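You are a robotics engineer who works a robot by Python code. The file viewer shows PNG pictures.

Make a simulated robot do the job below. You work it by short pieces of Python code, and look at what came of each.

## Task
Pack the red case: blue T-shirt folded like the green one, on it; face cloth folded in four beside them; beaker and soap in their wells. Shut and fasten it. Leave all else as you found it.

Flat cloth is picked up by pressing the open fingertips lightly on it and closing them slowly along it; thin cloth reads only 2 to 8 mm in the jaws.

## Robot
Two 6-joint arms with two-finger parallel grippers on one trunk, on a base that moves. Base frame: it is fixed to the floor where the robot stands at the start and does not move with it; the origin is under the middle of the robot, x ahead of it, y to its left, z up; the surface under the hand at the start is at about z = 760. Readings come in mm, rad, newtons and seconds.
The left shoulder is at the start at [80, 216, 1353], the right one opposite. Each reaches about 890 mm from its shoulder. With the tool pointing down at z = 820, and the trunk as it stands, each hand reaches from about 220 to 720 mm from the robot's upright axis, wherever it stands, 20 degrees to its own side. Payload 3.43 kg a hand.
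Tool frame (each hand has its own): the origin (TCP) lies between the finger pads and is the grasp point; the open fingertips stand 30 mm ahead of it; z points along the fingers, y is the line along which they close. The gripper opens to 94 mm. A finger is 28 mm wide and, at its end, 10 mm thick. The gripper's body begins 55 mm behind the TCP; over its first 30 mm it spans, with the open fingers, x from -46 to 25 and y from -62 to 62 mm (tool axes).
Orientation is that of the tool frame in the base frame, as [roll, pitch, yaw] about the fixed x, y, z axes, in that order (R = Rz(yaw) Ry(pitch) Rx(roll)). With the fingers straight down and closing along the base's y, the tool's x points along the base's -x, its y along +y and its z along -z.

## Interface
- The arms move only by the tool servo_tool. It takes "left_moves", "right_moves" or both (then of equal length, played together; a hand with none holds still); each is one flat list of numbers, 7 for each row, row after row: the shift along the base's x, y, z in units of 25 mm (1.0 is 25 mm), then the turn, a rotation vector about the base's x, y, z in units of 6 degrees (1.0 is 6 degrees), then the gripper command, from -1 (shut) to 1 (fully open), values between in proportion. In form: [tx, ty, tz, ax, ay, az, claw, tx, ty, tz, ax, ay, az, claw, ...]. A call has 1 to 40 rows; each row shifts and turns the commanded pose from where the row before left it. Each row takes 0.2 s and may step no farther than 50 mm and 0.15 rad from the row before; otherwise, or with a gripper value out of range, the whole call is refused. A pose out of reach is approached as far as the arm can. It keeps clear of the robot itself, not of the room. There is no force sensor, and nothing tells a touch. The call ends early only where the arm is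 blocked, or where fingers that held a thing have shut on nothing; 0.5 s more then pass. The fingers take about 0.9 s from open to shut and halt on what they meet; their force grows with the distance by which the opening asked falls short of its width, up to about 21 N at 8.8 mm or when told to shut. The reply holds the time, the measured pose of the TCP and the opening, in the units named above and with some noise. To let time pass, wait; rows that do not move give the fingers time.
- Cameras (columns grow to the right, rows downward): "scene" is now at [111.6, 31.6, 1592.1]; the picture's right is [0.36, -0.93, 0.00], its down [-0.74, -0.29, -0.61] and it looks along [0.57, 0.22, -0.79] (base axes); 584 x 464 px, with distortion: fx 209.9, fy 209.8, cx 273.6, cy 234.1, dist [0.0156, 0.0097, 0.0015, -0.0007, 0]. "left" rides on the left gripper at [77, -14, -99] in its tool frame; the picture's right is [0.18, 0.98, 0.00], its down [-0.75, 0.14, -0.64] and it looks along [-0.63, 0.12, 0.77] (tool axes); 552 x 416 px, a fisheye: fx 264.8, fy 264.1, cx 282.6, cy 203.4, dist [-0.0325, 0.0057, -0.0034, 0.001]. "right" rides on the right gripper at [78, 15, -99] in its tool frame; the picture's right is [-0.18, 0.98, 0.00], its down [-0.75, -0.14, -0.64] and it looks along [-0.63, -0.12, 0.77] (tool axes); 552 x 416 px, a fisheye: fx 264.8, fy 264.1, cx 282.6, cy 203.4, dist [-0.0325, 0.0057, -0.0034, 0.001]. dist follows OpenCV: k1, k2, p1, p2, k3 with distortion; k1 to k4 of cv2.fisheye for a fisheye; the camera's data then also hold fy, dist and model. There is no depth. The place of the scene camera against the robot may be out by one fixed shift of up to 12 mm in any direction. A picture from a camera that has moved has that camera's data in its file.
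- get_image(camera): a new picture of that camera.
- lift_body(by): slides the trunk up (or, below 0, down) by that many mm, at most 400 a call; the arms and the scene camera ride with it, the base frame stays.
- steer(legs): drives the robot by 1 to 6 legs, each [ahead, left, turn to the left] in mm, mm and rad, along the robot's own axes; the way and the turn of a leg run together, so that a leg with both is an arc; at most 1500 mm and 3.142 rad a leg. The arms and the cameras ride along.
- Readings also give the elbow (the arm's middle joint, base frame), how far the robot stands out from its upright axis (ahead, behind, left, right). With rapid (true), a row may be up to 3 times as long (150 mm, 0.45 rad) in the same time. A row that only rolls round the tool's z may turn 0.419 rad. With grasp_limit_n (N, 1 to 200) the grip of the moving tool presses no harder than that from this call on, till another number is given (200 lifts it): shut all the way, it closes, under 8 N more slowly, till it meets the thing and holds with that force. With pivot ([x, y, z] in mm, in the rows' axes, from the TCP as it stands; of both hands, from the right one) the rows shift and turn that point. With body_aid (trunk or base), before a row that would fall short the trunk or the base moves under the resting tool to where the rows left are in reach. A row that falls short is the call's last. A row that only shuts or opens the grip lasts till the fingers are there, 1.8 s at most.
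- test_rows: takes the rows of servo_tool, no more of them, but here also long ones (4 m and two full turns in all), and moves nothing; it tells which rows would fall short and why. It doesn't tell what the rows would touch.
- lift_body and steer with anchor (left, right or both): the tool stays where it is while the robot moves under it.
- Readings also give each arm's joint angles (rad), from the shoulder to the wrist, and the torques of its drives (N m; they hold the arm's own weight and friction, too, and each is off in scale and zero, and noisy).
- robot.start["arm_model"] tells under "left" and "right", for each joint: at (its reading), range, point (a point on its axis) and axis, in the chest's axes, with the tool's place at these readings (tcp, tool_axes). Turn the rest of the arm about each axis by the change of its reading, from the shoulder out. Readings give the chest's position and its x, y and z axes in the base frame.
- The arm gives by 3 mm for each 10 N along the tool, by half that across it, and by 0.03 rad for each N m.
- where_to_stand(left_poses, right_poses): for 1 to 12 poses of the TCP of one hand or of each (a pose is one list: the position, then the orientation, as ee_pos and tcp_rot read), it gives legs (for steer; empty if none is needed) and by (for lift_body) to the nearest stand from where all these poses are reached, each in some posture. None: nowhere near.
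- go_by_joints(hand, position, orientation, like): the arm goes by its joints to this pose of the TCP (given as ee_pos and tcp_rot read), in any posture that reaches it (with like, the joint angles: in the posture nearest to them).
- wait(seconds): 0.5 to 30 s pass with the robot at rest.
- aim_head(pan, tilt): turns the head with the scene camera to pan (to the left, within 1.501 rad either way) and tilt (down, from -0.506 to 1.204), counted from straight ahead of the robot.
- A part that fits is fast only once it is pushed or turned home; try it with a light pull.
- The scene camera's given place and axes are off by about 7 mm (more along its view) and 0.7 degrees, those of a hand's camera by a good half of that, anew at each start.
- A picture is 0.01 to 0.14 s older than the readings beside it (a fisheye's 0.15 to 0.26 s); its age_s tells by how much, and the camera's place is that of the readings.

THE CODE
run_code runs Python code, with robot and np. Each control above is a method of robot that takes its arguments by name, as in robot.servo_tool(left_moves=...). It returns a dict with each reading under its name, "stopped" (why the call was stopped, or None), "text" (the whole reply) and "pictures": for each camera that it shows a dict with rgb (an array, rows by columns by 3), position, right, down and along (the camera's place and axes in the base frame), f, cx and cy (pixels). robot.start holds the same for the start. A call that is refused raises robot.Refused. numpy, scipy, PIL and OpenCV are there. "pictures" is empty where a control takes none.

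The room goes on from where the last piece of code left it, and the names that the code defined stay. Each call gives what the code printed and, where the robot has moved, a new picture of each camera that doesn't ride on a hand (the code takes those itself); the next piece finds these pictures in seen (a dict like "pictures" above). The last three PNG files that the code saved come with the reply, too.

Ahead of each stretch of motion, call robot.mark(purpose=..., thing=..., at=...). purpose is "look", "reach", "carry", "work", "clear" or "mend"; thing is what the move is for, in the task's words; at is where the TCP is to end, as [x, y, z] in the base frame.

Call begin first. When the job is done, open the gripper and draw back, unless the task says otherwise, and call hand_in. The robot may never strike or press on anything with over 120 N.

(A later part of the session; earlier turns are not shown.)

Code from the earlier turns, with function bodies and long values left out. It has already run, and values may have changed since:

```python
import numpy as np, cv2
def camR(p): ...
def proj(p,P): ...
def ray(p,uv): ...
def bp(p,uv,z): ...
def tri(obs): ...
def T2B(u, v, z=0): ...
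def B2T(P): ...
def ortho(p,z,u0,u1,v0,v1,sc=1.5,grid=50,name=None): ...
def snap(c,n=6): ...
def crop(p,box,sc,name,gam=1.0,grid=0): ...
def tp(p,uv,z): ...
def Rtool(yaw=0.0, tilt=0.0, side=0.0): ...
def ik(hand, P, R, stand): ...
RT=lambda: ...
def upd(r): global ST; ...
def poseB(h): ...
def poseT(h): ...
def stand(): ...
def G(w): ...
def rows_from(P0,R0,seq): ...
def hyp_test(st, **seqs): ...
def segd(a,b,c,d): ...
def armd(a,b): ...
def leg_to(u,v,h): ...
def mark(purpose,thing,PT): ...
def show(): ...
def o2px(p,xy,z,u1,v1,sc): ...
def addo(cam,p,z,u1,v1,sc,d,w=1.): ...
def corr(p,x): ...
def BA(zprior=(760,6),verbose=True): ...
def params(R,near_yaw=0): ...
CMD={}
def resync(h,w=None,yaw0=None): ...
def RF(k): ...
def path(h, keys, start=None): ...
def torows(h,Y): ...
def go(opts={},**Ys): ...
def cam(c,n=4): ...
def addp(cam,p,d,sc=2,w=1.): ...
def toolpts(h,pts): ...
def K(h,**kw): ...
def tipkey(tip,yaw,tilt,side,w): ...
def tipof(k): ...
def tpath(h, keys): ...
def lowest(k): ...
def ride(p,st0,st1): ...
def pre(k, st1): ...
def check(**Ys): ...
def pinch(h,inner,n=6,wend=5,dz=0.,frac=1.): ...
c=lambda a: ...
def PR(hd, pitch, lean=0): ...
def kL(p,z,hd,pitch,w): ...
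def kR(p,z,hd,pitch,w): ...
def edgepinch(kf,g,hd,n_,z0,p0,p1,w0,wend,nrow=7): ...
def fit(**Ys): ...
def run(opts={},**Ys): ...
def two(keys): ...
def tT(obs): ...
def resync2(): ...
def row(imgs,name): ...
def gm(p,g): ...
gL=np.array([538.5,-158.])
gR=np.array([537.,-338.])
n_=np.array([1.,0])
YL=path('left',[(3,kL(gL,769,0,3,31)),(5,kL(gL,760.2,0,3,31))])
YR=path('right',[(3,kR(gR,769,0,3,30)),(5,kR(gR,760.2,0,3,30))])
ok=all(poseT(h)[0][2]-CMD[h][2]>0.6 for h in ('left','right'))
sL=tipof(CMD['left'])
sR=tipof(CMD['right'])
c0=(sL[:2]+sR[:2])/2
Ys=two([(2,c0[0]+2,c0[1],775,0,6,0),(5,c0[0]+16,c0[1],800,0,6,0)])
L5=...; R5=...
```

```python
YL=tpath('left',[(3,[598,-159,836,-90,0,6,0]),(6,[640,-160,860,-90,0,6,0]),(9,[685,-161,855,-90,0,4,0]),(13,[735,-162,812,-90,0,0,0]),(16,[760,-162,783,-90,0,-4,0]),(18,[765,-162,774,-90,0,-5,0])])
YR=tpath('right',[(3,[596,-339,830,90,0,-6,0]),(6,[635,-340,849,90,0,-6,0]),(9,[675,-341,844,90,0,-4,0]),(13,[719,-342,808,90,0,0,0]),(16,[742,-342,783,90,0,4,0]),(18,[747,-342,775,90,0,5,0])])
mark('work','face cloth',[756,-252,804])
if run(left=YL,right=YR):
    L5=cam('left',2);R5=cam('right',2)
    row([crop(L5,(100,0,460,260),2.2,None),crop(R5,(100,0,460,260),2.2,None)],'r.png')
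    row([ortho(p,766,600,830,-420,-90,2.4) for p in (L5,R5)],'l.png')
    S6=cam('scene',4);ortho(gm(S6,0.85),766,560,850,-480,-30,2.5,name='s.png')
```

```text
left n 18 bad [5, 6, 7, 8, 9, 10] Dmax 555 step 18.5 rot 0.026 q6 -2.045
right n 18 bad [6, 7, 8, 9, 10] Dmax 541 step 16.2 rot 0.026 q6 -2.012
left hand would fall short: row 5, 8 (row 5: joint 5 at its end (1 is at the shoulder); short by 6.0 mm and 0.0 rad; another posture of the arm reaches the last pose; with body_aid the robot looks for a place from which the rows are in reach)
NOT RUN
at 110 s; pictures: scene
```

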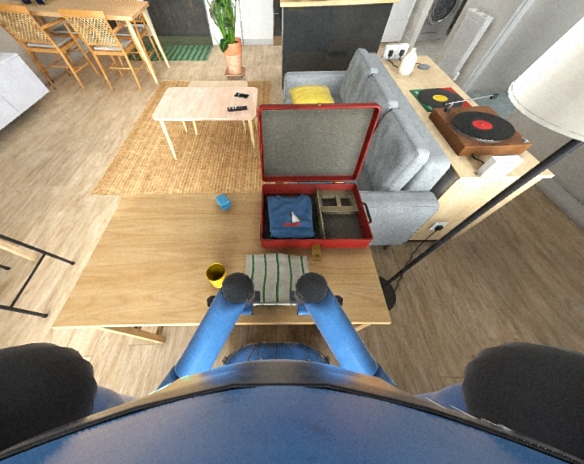

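```python
YL=tpath('left',[(3,[598,-159,836,-90,0,8,0]),(6,[640,-160,860,-90,0,11,0]),(9,[685,-161,855,-90,0,9,0]),(13,[735,-162,812,-90,0,2,0]),(16,[760,-162,783,-90,0,-4,0]),(18,[765,-162,774,-90,0,-5,0])])
YR=tpath('right',[(3,[596,-339,830,90,0,-8,0]),(6,[635,-340,849,90,0,-11,0]),(9,[675,-341,844,90,0,-9,0]),(13,[719,-342,808,90,0,-2,0]),(16,[742,-342,783,90,0,4,0]),(18,[747,-342,775,90,0,5,0])])
if run(left=YL,right=YR):
    L5=cam('left',2);R5=cam('right',2)
    row([crop(L5,(100,0,460,260),2.2,None),crop(R5,(100,0,460,260),2.2,None)],'r.png')
    row([ortho(p,766,600,830,-420,-90,2.4) for p in (L5,R5)],'l.png')
    S6=cam('scene',4);ortho(gm(S6,0.85),766,560,850,-480,-30,2.5,name='s.png')
```

```text
left n 18 bad [] Dmax 555 step 18.7 rot 0.04 q6 -1.963
right n 18 bad [] Dmax 541 step 16.1 rot 0.04 q6 -1.931
every row is in reach
left at [ 768.2 -163.4  804.5] err [ 0.6 -1.4  0.6] ang [-89.8   0.2  -4.7] gap 3.5 tq [0.06, 13.19, -0.16, 7.19, -0.38, -0.19, -0.05]
right at [ 750.8 -343.4  805. ] err [ 1.2 -1.4  0.1] ang [90.1  0.3  5.2] gap 5.8 tq [0.39, 12.65, 0.11, 6.89, -0.48, -0.29, -0.07]
at 114 s; pictures: scene, r.png, l.png, s.png
```

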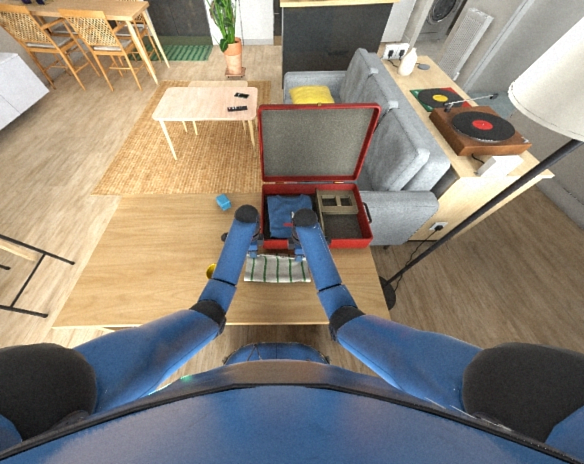

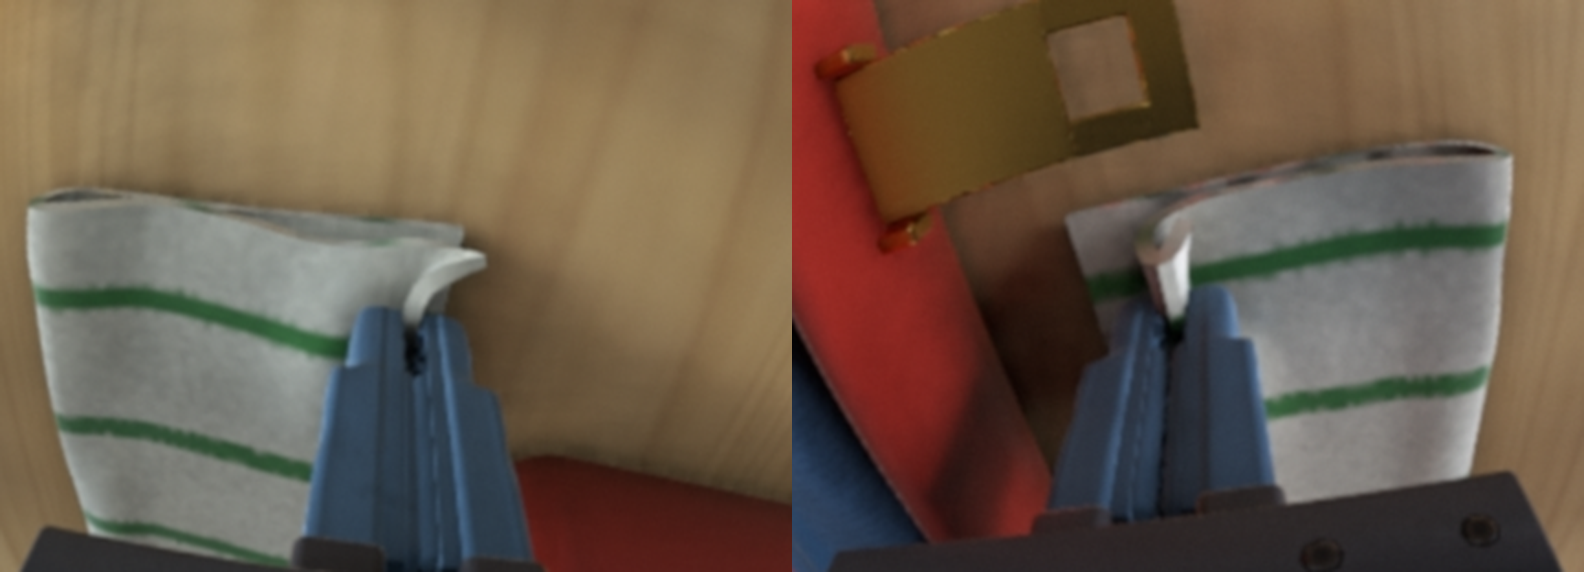

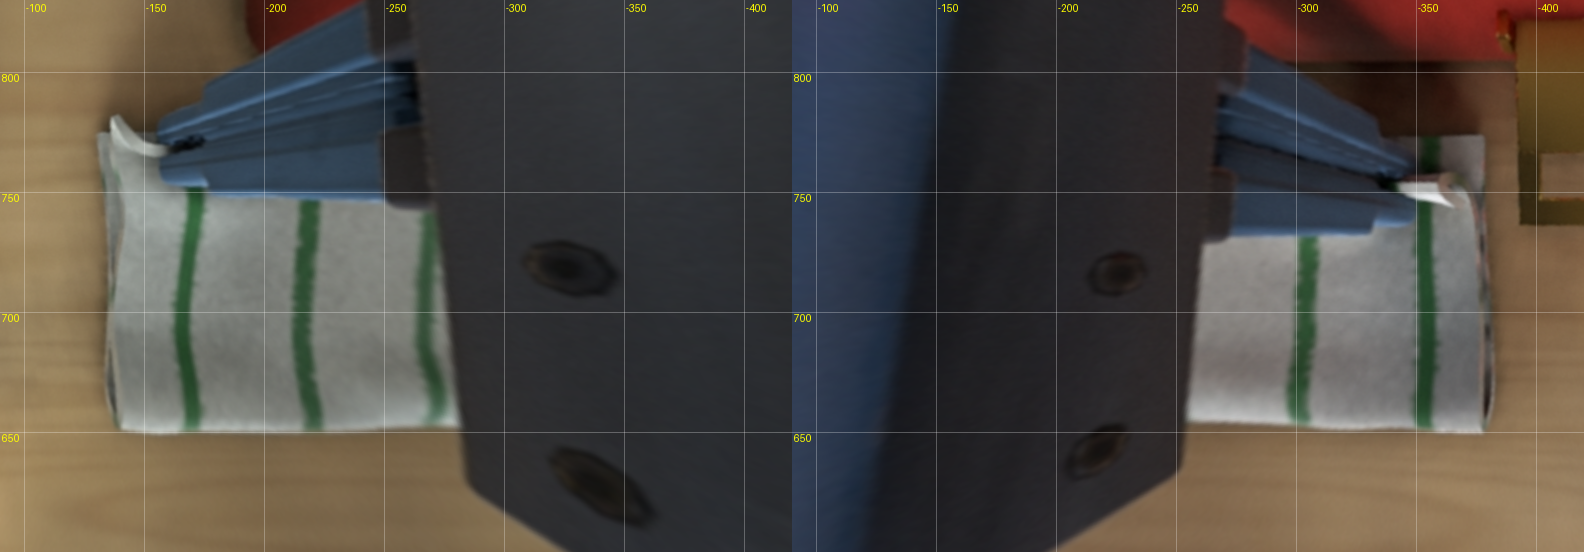

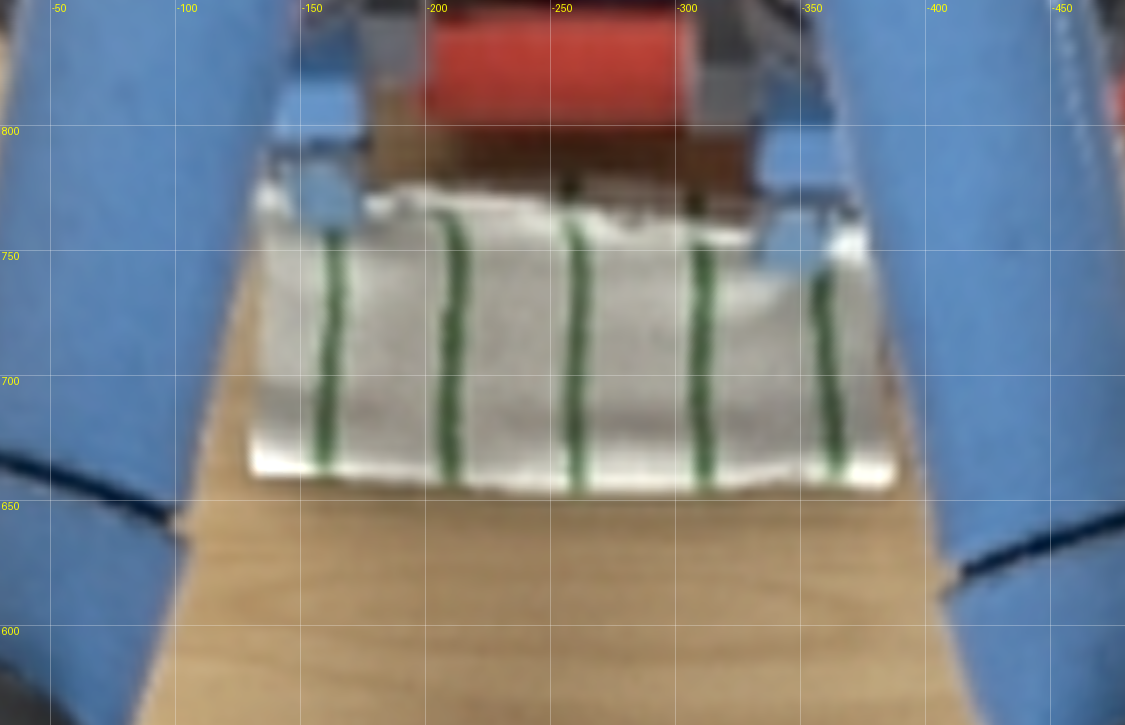

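```python
tl=tipof(CMD['left']);tr=tipof(CMD['right'])
YL=tpath('left',[(2,[tl[0]-3,tl[1],775,-90,0,-4,15]),(5,[tl[0]-3,tl[1],812,-90,0,0,18]),(8,[765,-150,880,-84,0,12,30]),(14,[780,20,895,-55,8,14,60]),(21,[790,140,890,-15,16,4,90])])
YR=tpath('right',[(2,[tr[0]+5,tr[1],776,90,0,4,17]),(5,[tr[0]+10,tr[1],808,90,0,0,18]),(8,[742,-335,825,76,0,-2,25]),(14,[720,-260,822,35,0,-5,42]),(21,[712,-153,795,0,0,-7,52])])
mark('reach','face cloth',[712,-150,793])
if run(left=YL,right=YR):
    R5=cam('right',3)
    crop(R5,(0,0,552,416),2,'r.png')
    ortho(R5,768,600,830,-420,-40,3,name='l.png')
    S6=cam('scene',4);ortho(gm(S6,0.85),768,560,850,-480,-30,2.5,name='s.png')
```

```text
left n 21 bad [] Dmax 553 step 36.2 rot 0.126 q6 -1.952
right n 21 bad [] Dmax 584 step 20.2 rot 0.13 q6 -1.941
every row is in reach
left at [783.  138.2 918.7] err [ 1.5 -1.9 -0.1] ang [-15.1  15.8   4.2] gap 90.2 tq [-0.1, 12.74, -0.18, 7.72, 0.24, 0.09, -0.06]
right at [ 713.4 -150.8  824.7] err [ 1.4 -1.5 -0.1] ang [-0.   0.1 -7.1] gap 50.6 tq [0.52, 16.73, 0.36, 6.91, -0.1, 0.01, -0.18]
at 119 s; pictures: scene, r.png, l.png, s.png
```

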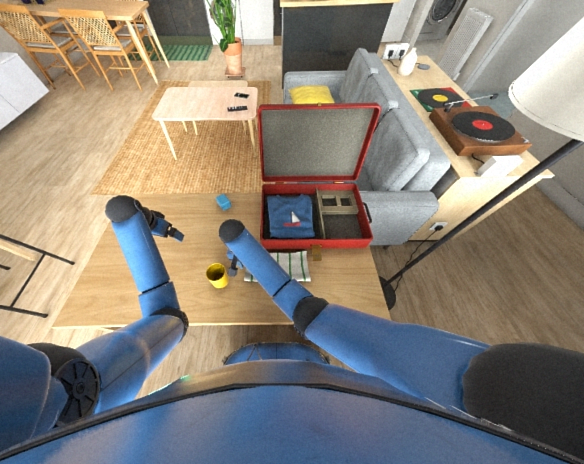

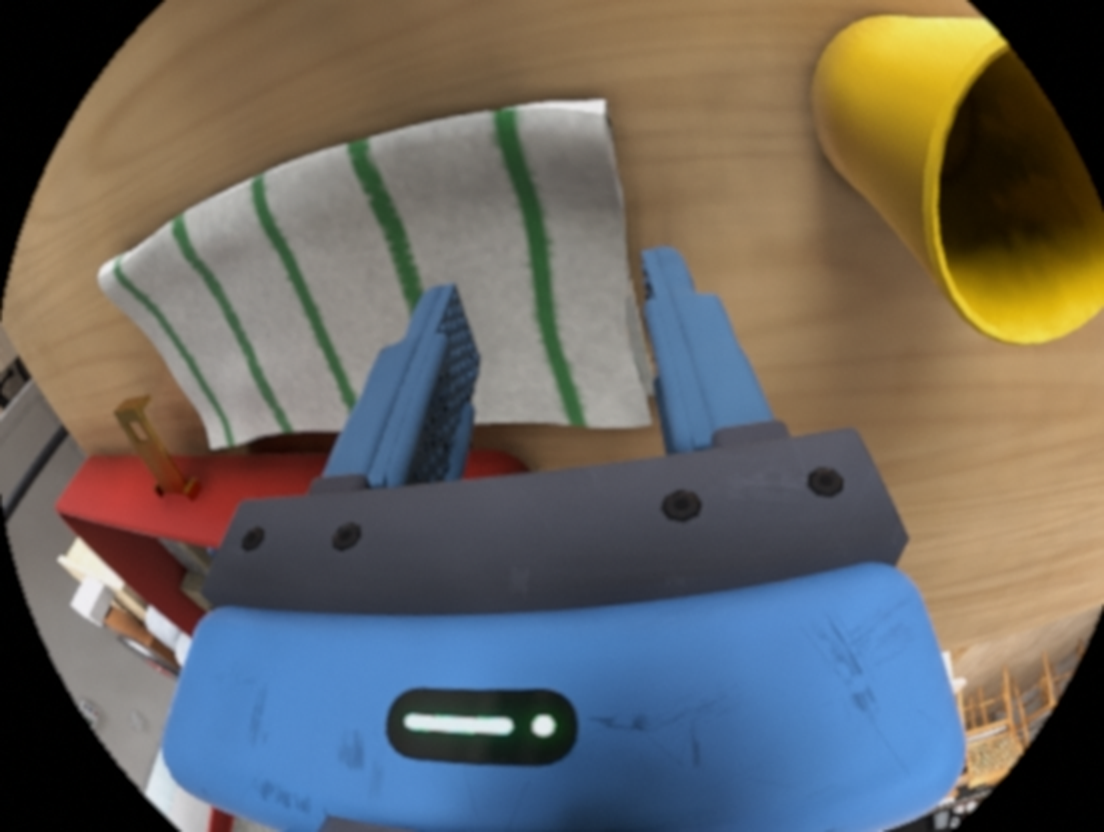

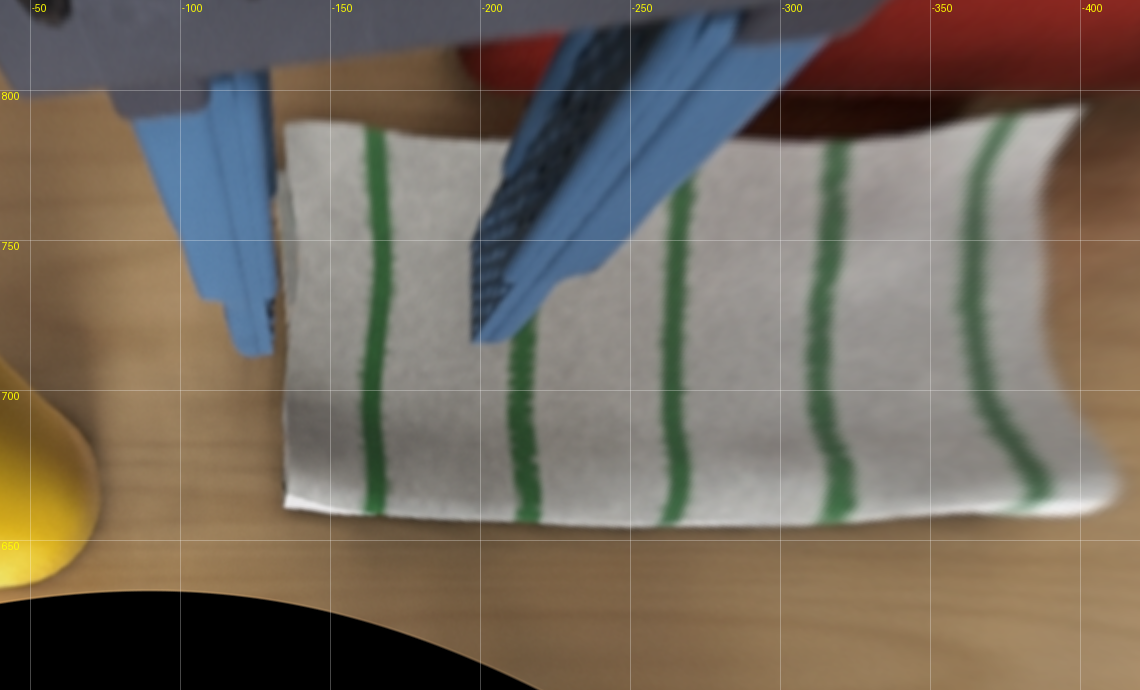

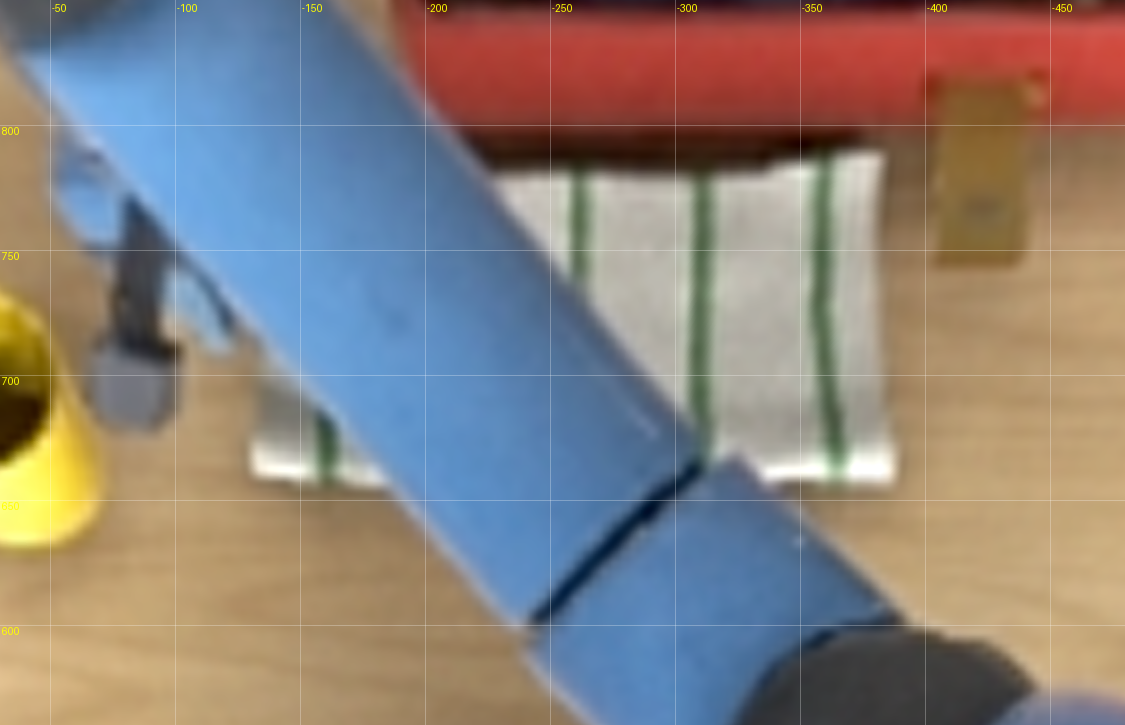

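```python
YR=tpath('right',[(3,[712,-153.5,772,0,0,-7,52]),(5,[712,-153.5,762,0,0,-7,52])])
go(right=YR)
Ra=cam('right',2)
def kS(p,z,hd,side,w): return tipkey([p[0],p[1],z],hd,0,side,w)
if poseT('right')[0][2]-CMD['right'][2]>0.6:
    mark('work','face cloth',[712,-172,793])
    go(right=edgepinch(kS,np.array([712,-153.5]),0,np.array([0,-1.]),762,-7,-9,51,12,8))
    R5=cam('right',2)
    row([crop(Ra,(130,30,410,250),2.8,None),crop(R5,(130,30,410,250),2.8,None)],'r.png')
    ortho(R5,768,600,830,-420,-40,3,name='l.png')
```

```text
right at [ 713.5 -151.3  794. ] err [ 1.5 -1.5  2.2] ang [ 0.1  0.1 -7. ] gap 50.6 tq [0.7, 16.06, 0.38, 5.72, 0.1, 0.2, -0.21]
right at [ 713.9 -167.5  795.5] err [1.9 0.8 3.4] ang [-0.1  0.2 -9. ] gap 10.8 tq [1.68, 11.91, -0.29, 4.15, -0.43, -0.09, -0.11]
at 123 s; pictures: scene, r.png, l.png
```

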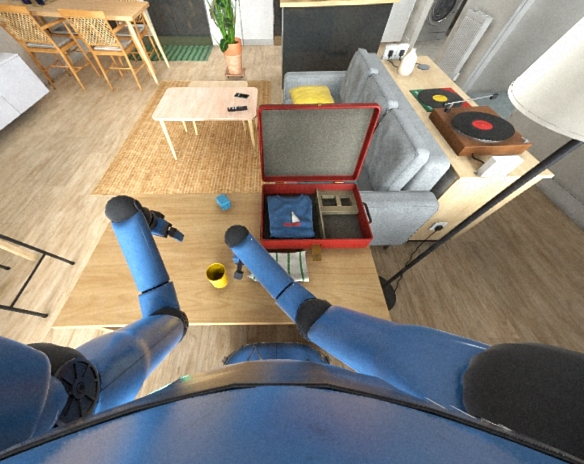

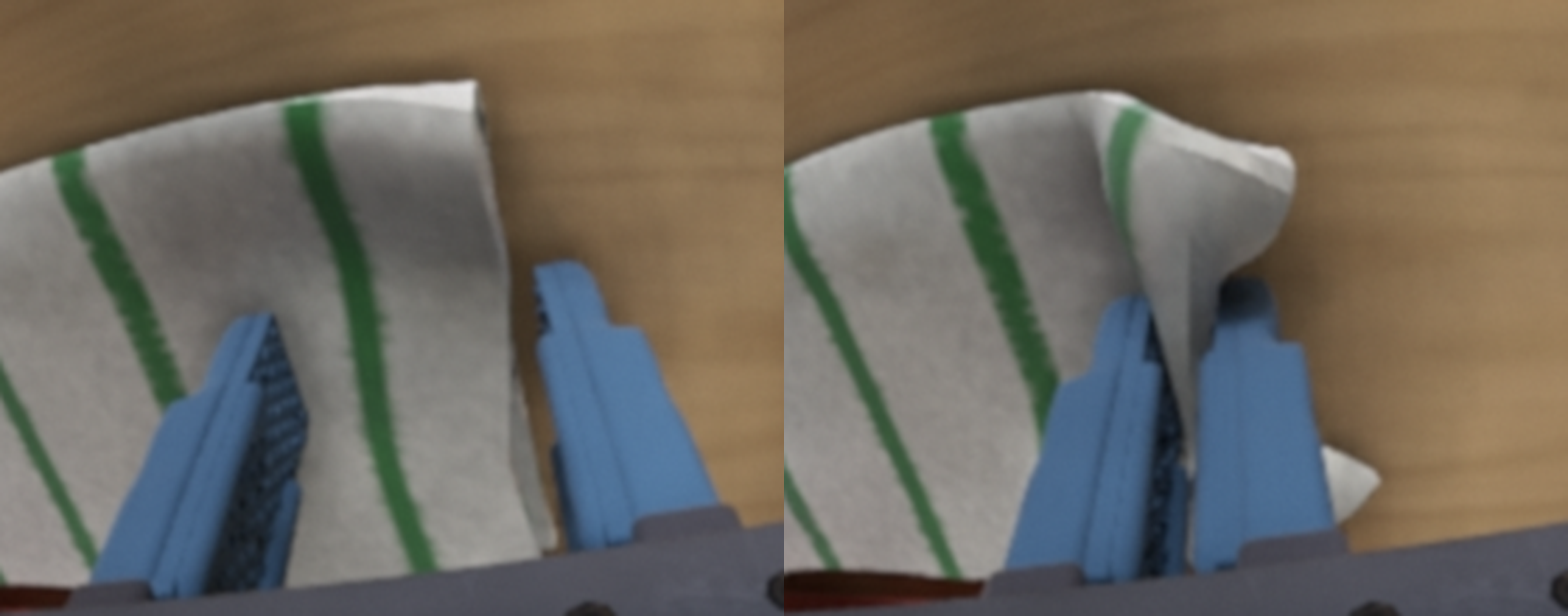

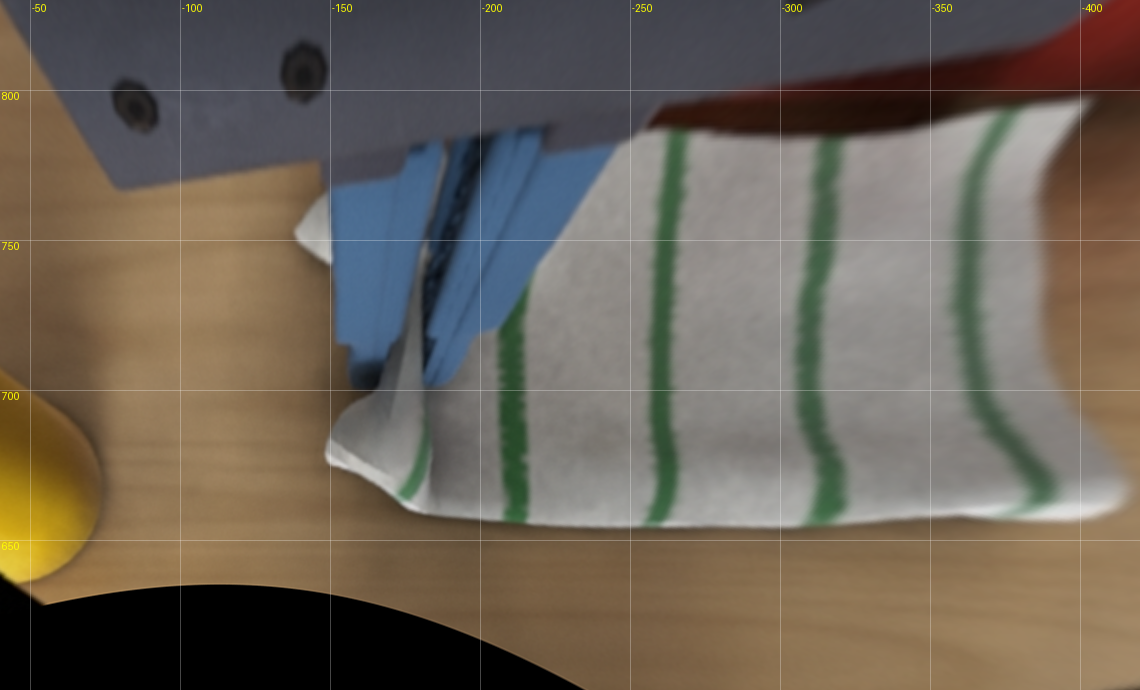

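```python
t0=tipof(CMD['right']); print(t0)
YR=tpath('right',[(2,[712,-179,782,0,0,-8,0]),(5,[712,-208,815,0,0,-3,0]),(8,[712,-248,832,0,2,4,0]),(11,[712,-288,822,0,1,12,0]),(14,[712,-318,797,0,0,19,0]),(17,[712,-328,783,0,0,22,0])])
mark('work','face cloth',[712,-339,811])
if run(right=YR):
    R5=cam('right',3)
    crop(R5,(0,0,552,416),2,'r.png')
    ortho(R5,772,600,830,-460,-160,3,name='l.png')
    S6=cam('scene',4);ortho(gm(S6,0.85),772,560,850,-480,-30,2.5,name='s.png')
```

```text
[ 712.  -173.   762.5]
right n 17 bad [] Dmax 589 step 16.6 rot 0.048 q6 -1.931
every row is in reach
right at [ 713.5 -341.   810.7] err [ 1.5 -1.7 -0.1] ang [-0.2 -0.1 21.8] gap 9.2 tq [0.64, 10.27, -0.01, 7.54, 0.43, 0.01, -0.15]
at 126 s; pictures: scene, r.png, l.png, s.png
```

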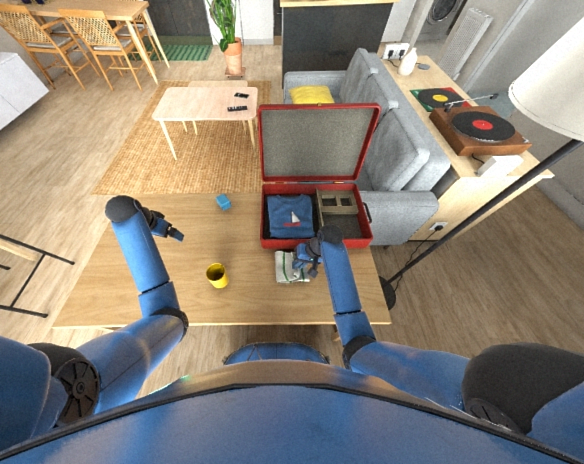

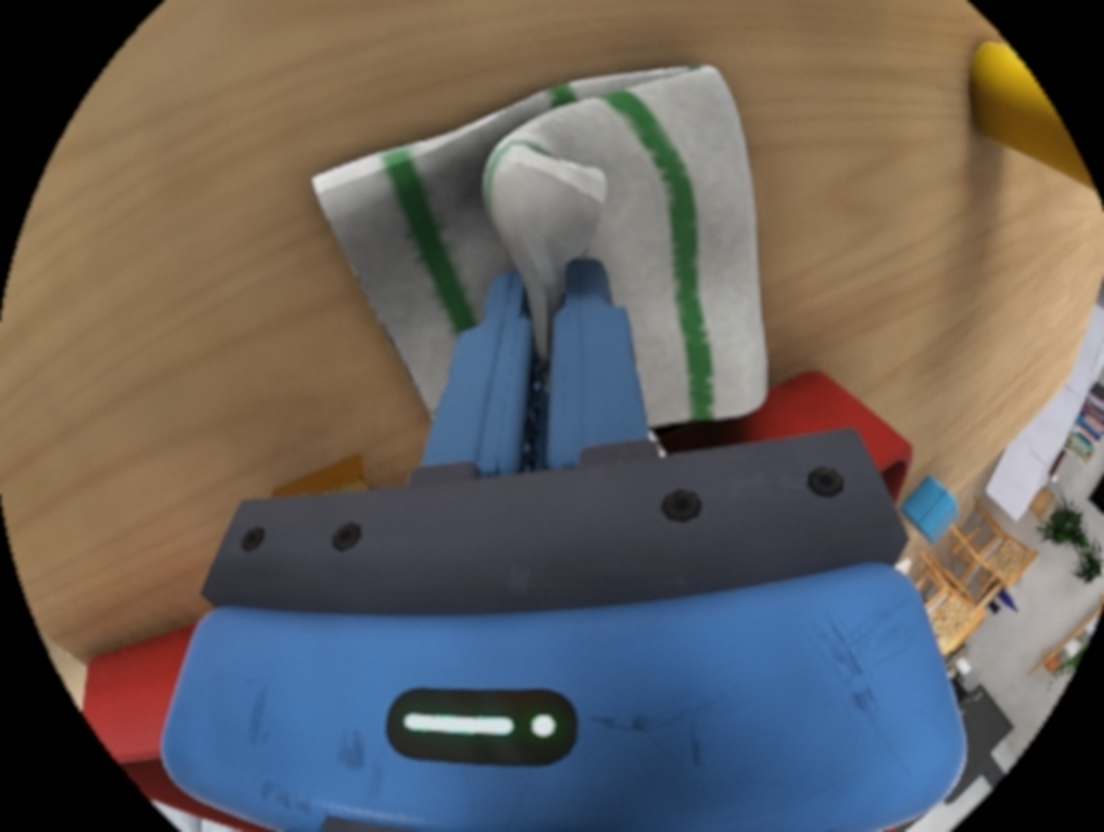

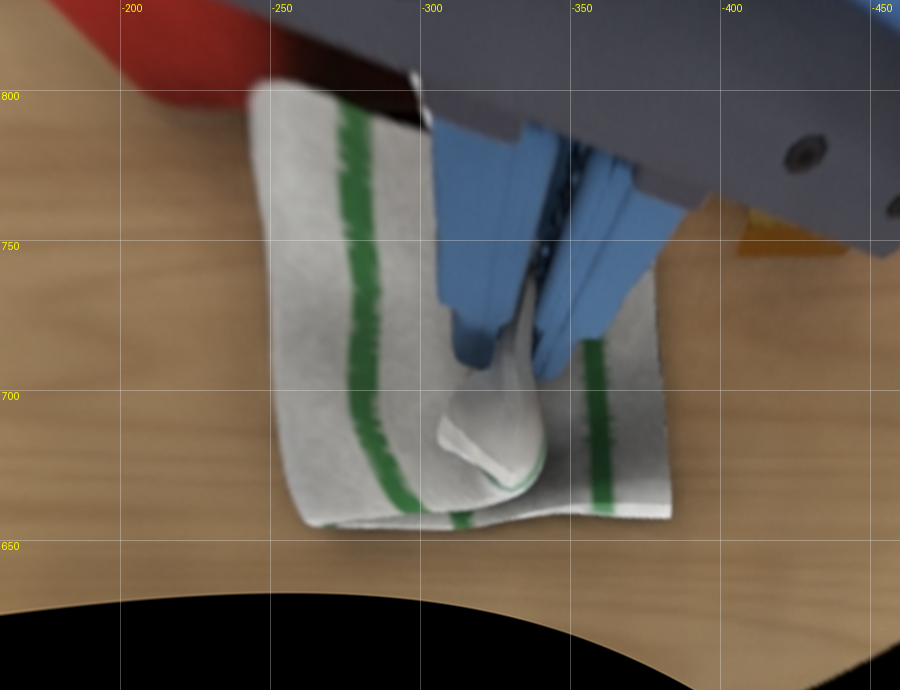

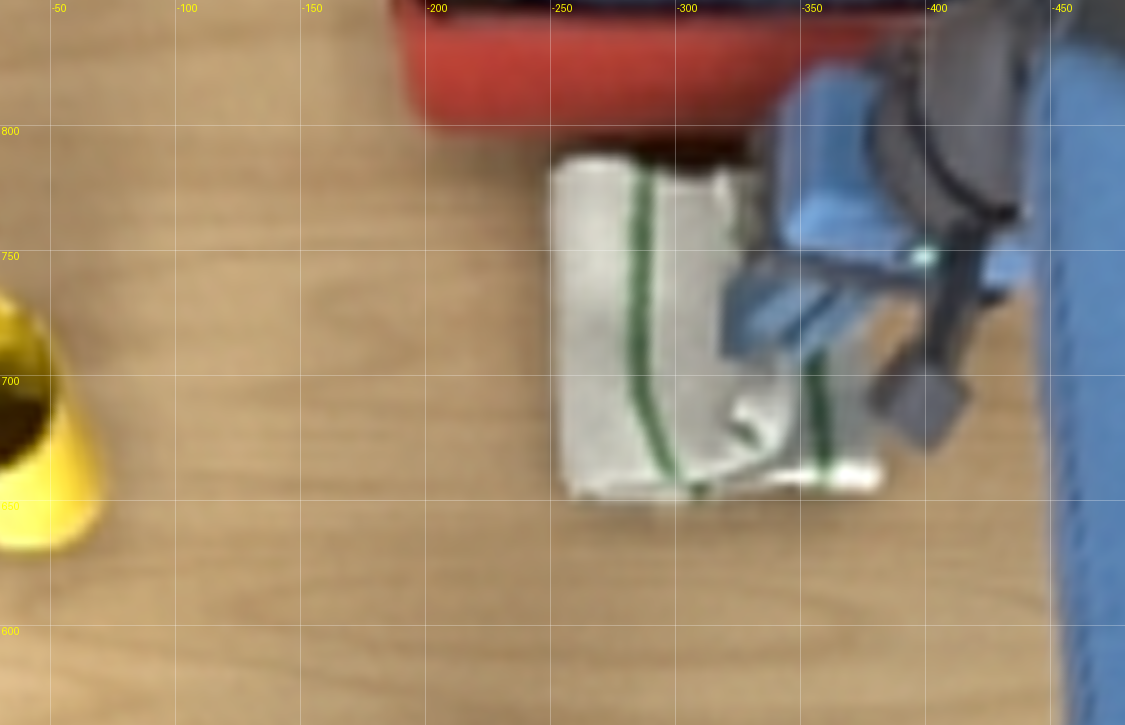

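```python
YR=tpath('right',[(3,[712,-343,783,0,0,22,0]),(5,[712,-347,786,0,0,21,22]),(8,[712,-366,812,0,0,16,28]),(10,[712,-362,838,0,3,12,36]),(15,[712,-285,830,0,1,-4,52])])
mark('reach','face cloth',[715,-275,795])
if run(right=YR):
    R5=cam('right',3)
    crop(R5,(0,0,552,416),2,'r.png')
    ortho(R5,775,600,830,-460,-160,3,name='l.png')
    S6=cam('scene',4);ortho(gm(S6,0.85),775,560,850,-480,-30,2.5,name='s.png')
```

```text
right n 15 bad [] Dmax 490 step 23.0 rot 0.07 q6 -1.999
every row is in reach
right at [ 712.4 -284.8  860. ] err [ 0.9 -1.9  0.1] ang [ 0.1  1.2 -3.9] gap 52.2 tq [-0.01, 14.12, -0.24, 6.12, -0.2, 0.04, -0.06]
at 130 s; pictures: scene, r.png, l.png, s.png
```

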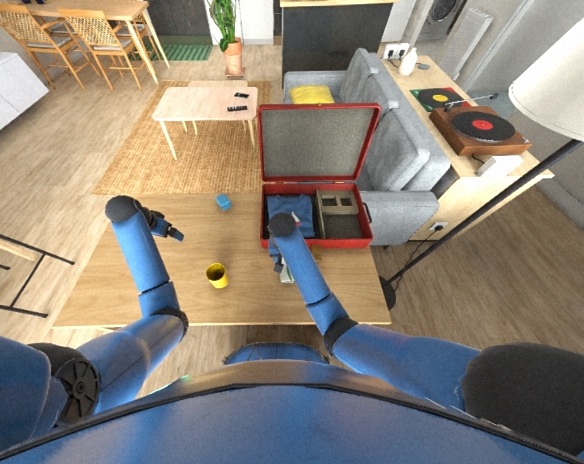

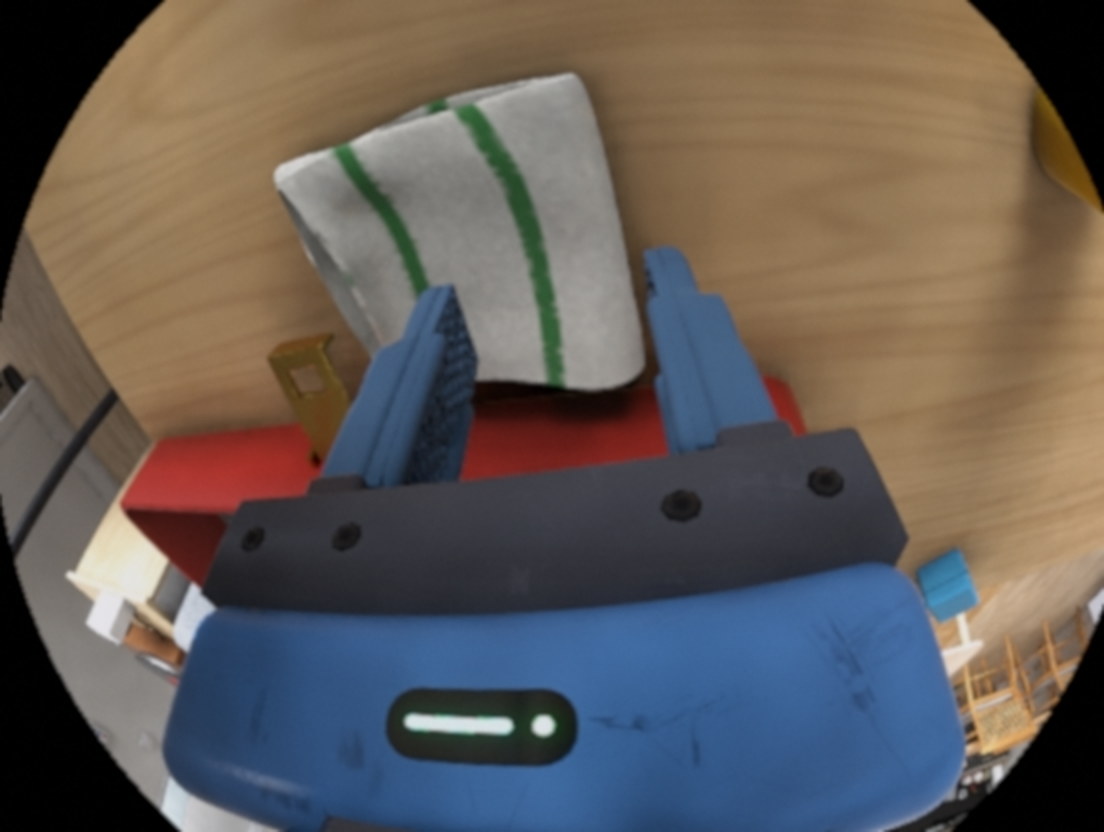

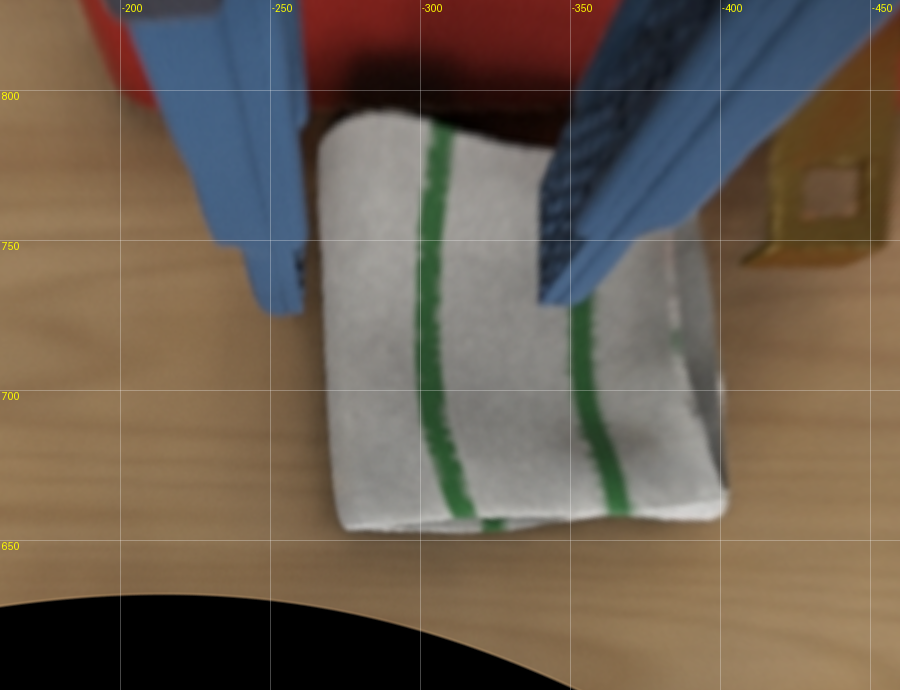

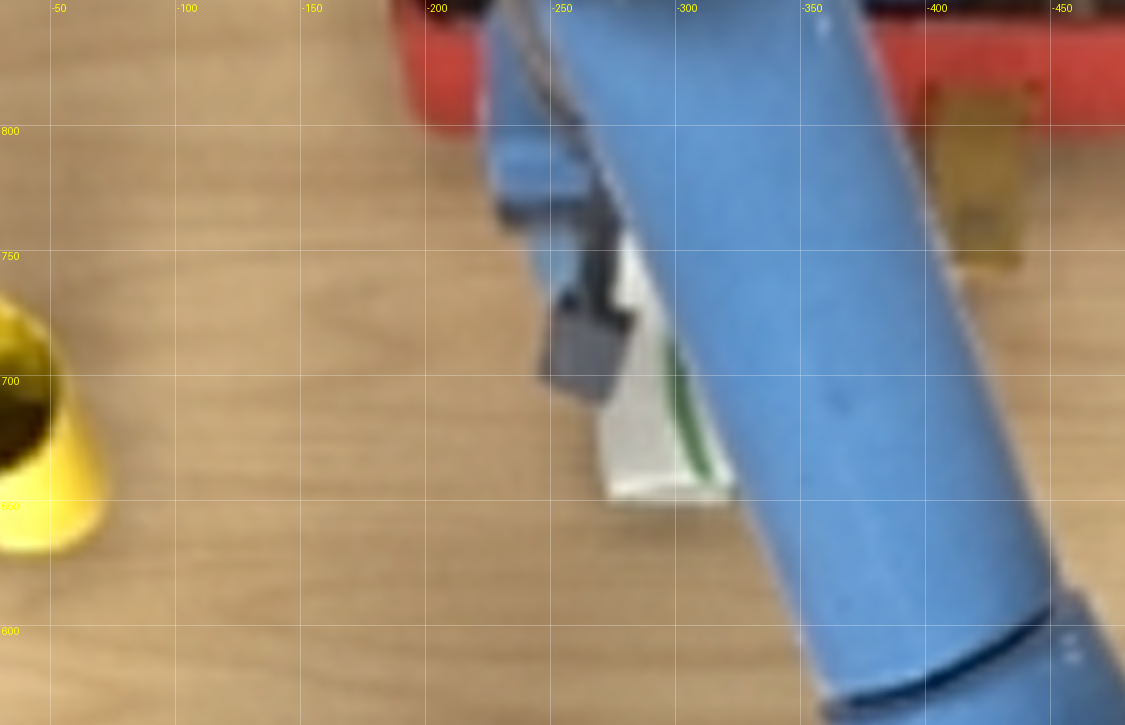

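```python
g=np.array([716.,-280.])
YR=tpath('right',[(3,[*g,792,2,0,-8,52]),(6,[*g,768,2,0,-9,52])])
run(right=YR)
Ra=cam('right',2)
if poseT('right')[0][2]-CMD['right'][2]>0.6:
    go(right=edgepinch(kS,g,2,np.array([0.035,-1.]),768,-9,-9,52,14,8))
R5=cam('right',2)
row([crop(Ra,(100,20,420,250),2.4,None),crop(R5,(100,20,420,250),2.4,None)],'r.png')
```

```text
right n 6 bad [] Dmax 540 step 15.5 rot 0.034 q6 -1.978
every row is in reach
right at [ 717.3 -277.   798.7] err [ 1.4 -1.7  1.1] ang [ 1.8 -0.1 -8.8] gap 52.2 tq [0.12, 11.78, -0.54, 5.48, 0.25, 0.0, 0.01]
right at [ 718.  -294.   802.4] err [1.5 0.3 4.3] ang [ 2.   0.2 -9.2] gap 15.2 tq [1.17, 8.18, 0.32, 4.18, 0.02, -0.31, -0.09]
at 133 s; pictures: scene, r.png
```

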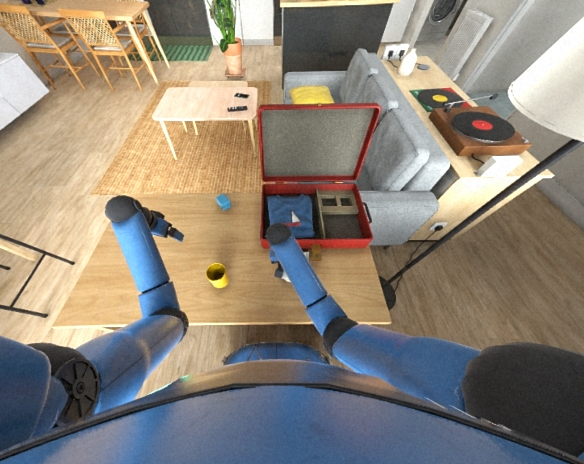

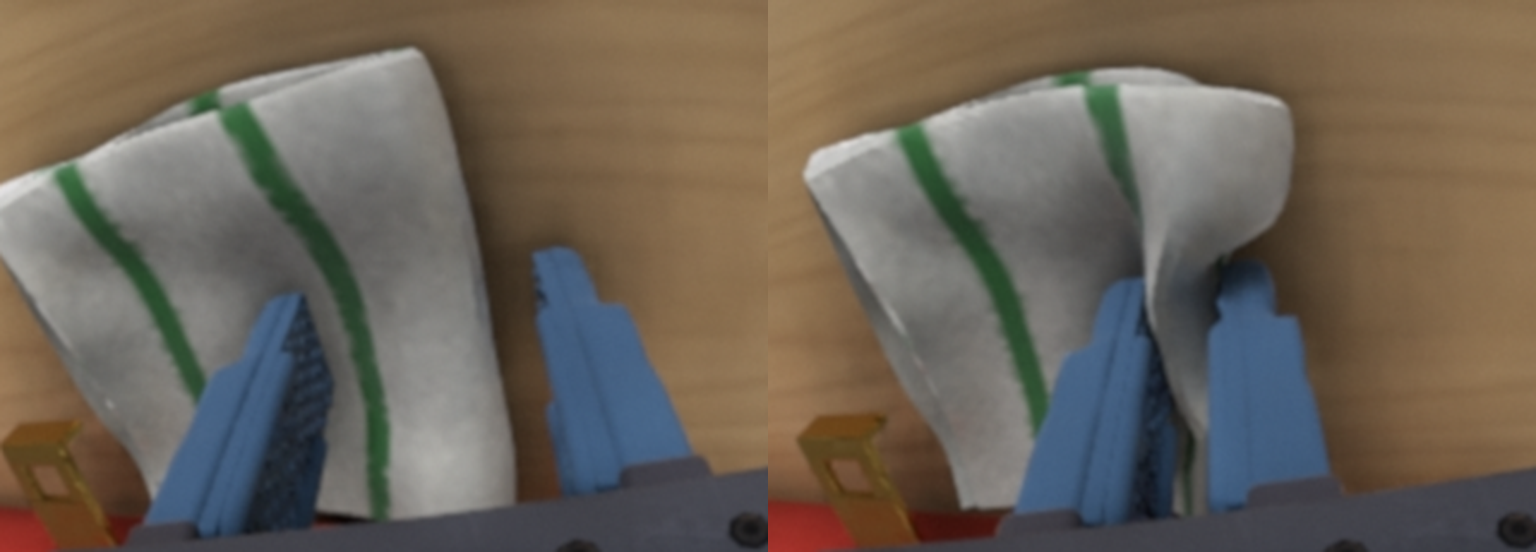

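```python
YR=tpath('right',[(3,[716,-301,810,2,2,-9,0]),(7,[722,-312,900,2,14,-12,0]),(10,[755,-365,945,1,20,-16,0]),(15,[850,-505,950,0,12,-20,0]),(19,[890,-565,930,0,4,-20,0])])
mark('carry','face cloth',[893,-500,812])
if run(right=YR):
    R5=cam('right',3);S6=cam('scene',6)
    crop(gm(R5,.7),(0,0,552,416),2,'r.png')
    row([ortho(gm(R5,.6),767,760,1150,-680,-400,2),ortho(gm(R5,.6),797,760,1150,-680,-400,2),ortho(gm(R5,.6),831,760,1150,-680,-400,2)],'l.png')
    crop(gm(S6,.8),(280,150,400,270),8,'s.png',1,10)
```

```text
right n 19 bad [5, 6, 7, 8, 9, 10, 11, 12, 13, 14, 15] Dmax 560 step 38.6 rot 0.066 q6 -2.074
right hand would fall short: row 6, 7, 8 (row 6: joint 5 at its end (1 is at the shoulder); short by 24.0 mm and 0.052 rad; another posture of the arm reaches the last pose; with body_aid the robot looks for a place from which the rows are in reach)
NOT RUN
at 133 s; pictures: scene
```

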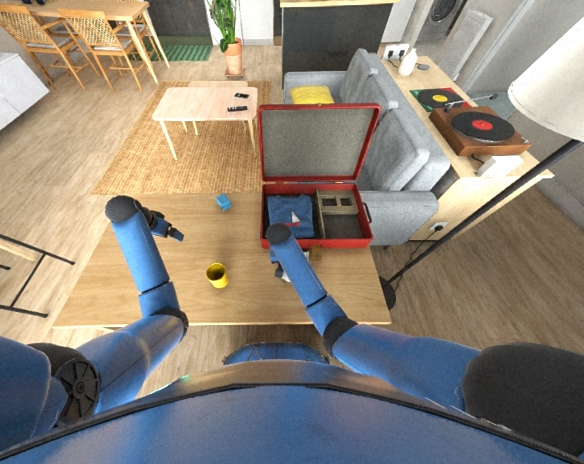

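```python
YR=tpath('right',[(3,[716,-301,810,2,5,-8,0]),(7,[722,-312,900,2,20,-8,0]),(10,[755,-365,945,1,26,-11,0]),(15,[850,-505,948,0,17,-18,0]),(19,[890,-565,925,0,6,-20,0])])
if run(right=YR):
    R5=cam('right',3);S6=cam('scene',6)
    crop(gm(R5,.7),(0,0,552,416),2,'r.png')
    row([ortho(gm(R5,.6),767,760,1150,-680,-400,2),ortho(gm(R5,.6),797,760,1150,-680,-400,2),ortho(gm(R5,.6),831,760,1150,-680,-400,2)],'l.png')
    crop(gm(S6,.8),(280,150,400,270),8,'s.png',1,10)
```

```text
right n 19 bad [] Dmax 554 step 38.4 rot 0.075 q6 -1.955
every row is in reach
right at [ 887.4 -557.2  953. ] err [ 0.3 -2.5 -0. ] ang [ -0.    6.2 -19.8] gap 13.1 tq [-0.07, 18.83, 0.39, 7.49, -0.45, 0.22, -0.06]
at 140 s; pictures: scene, r.png, l.png, s.png
```

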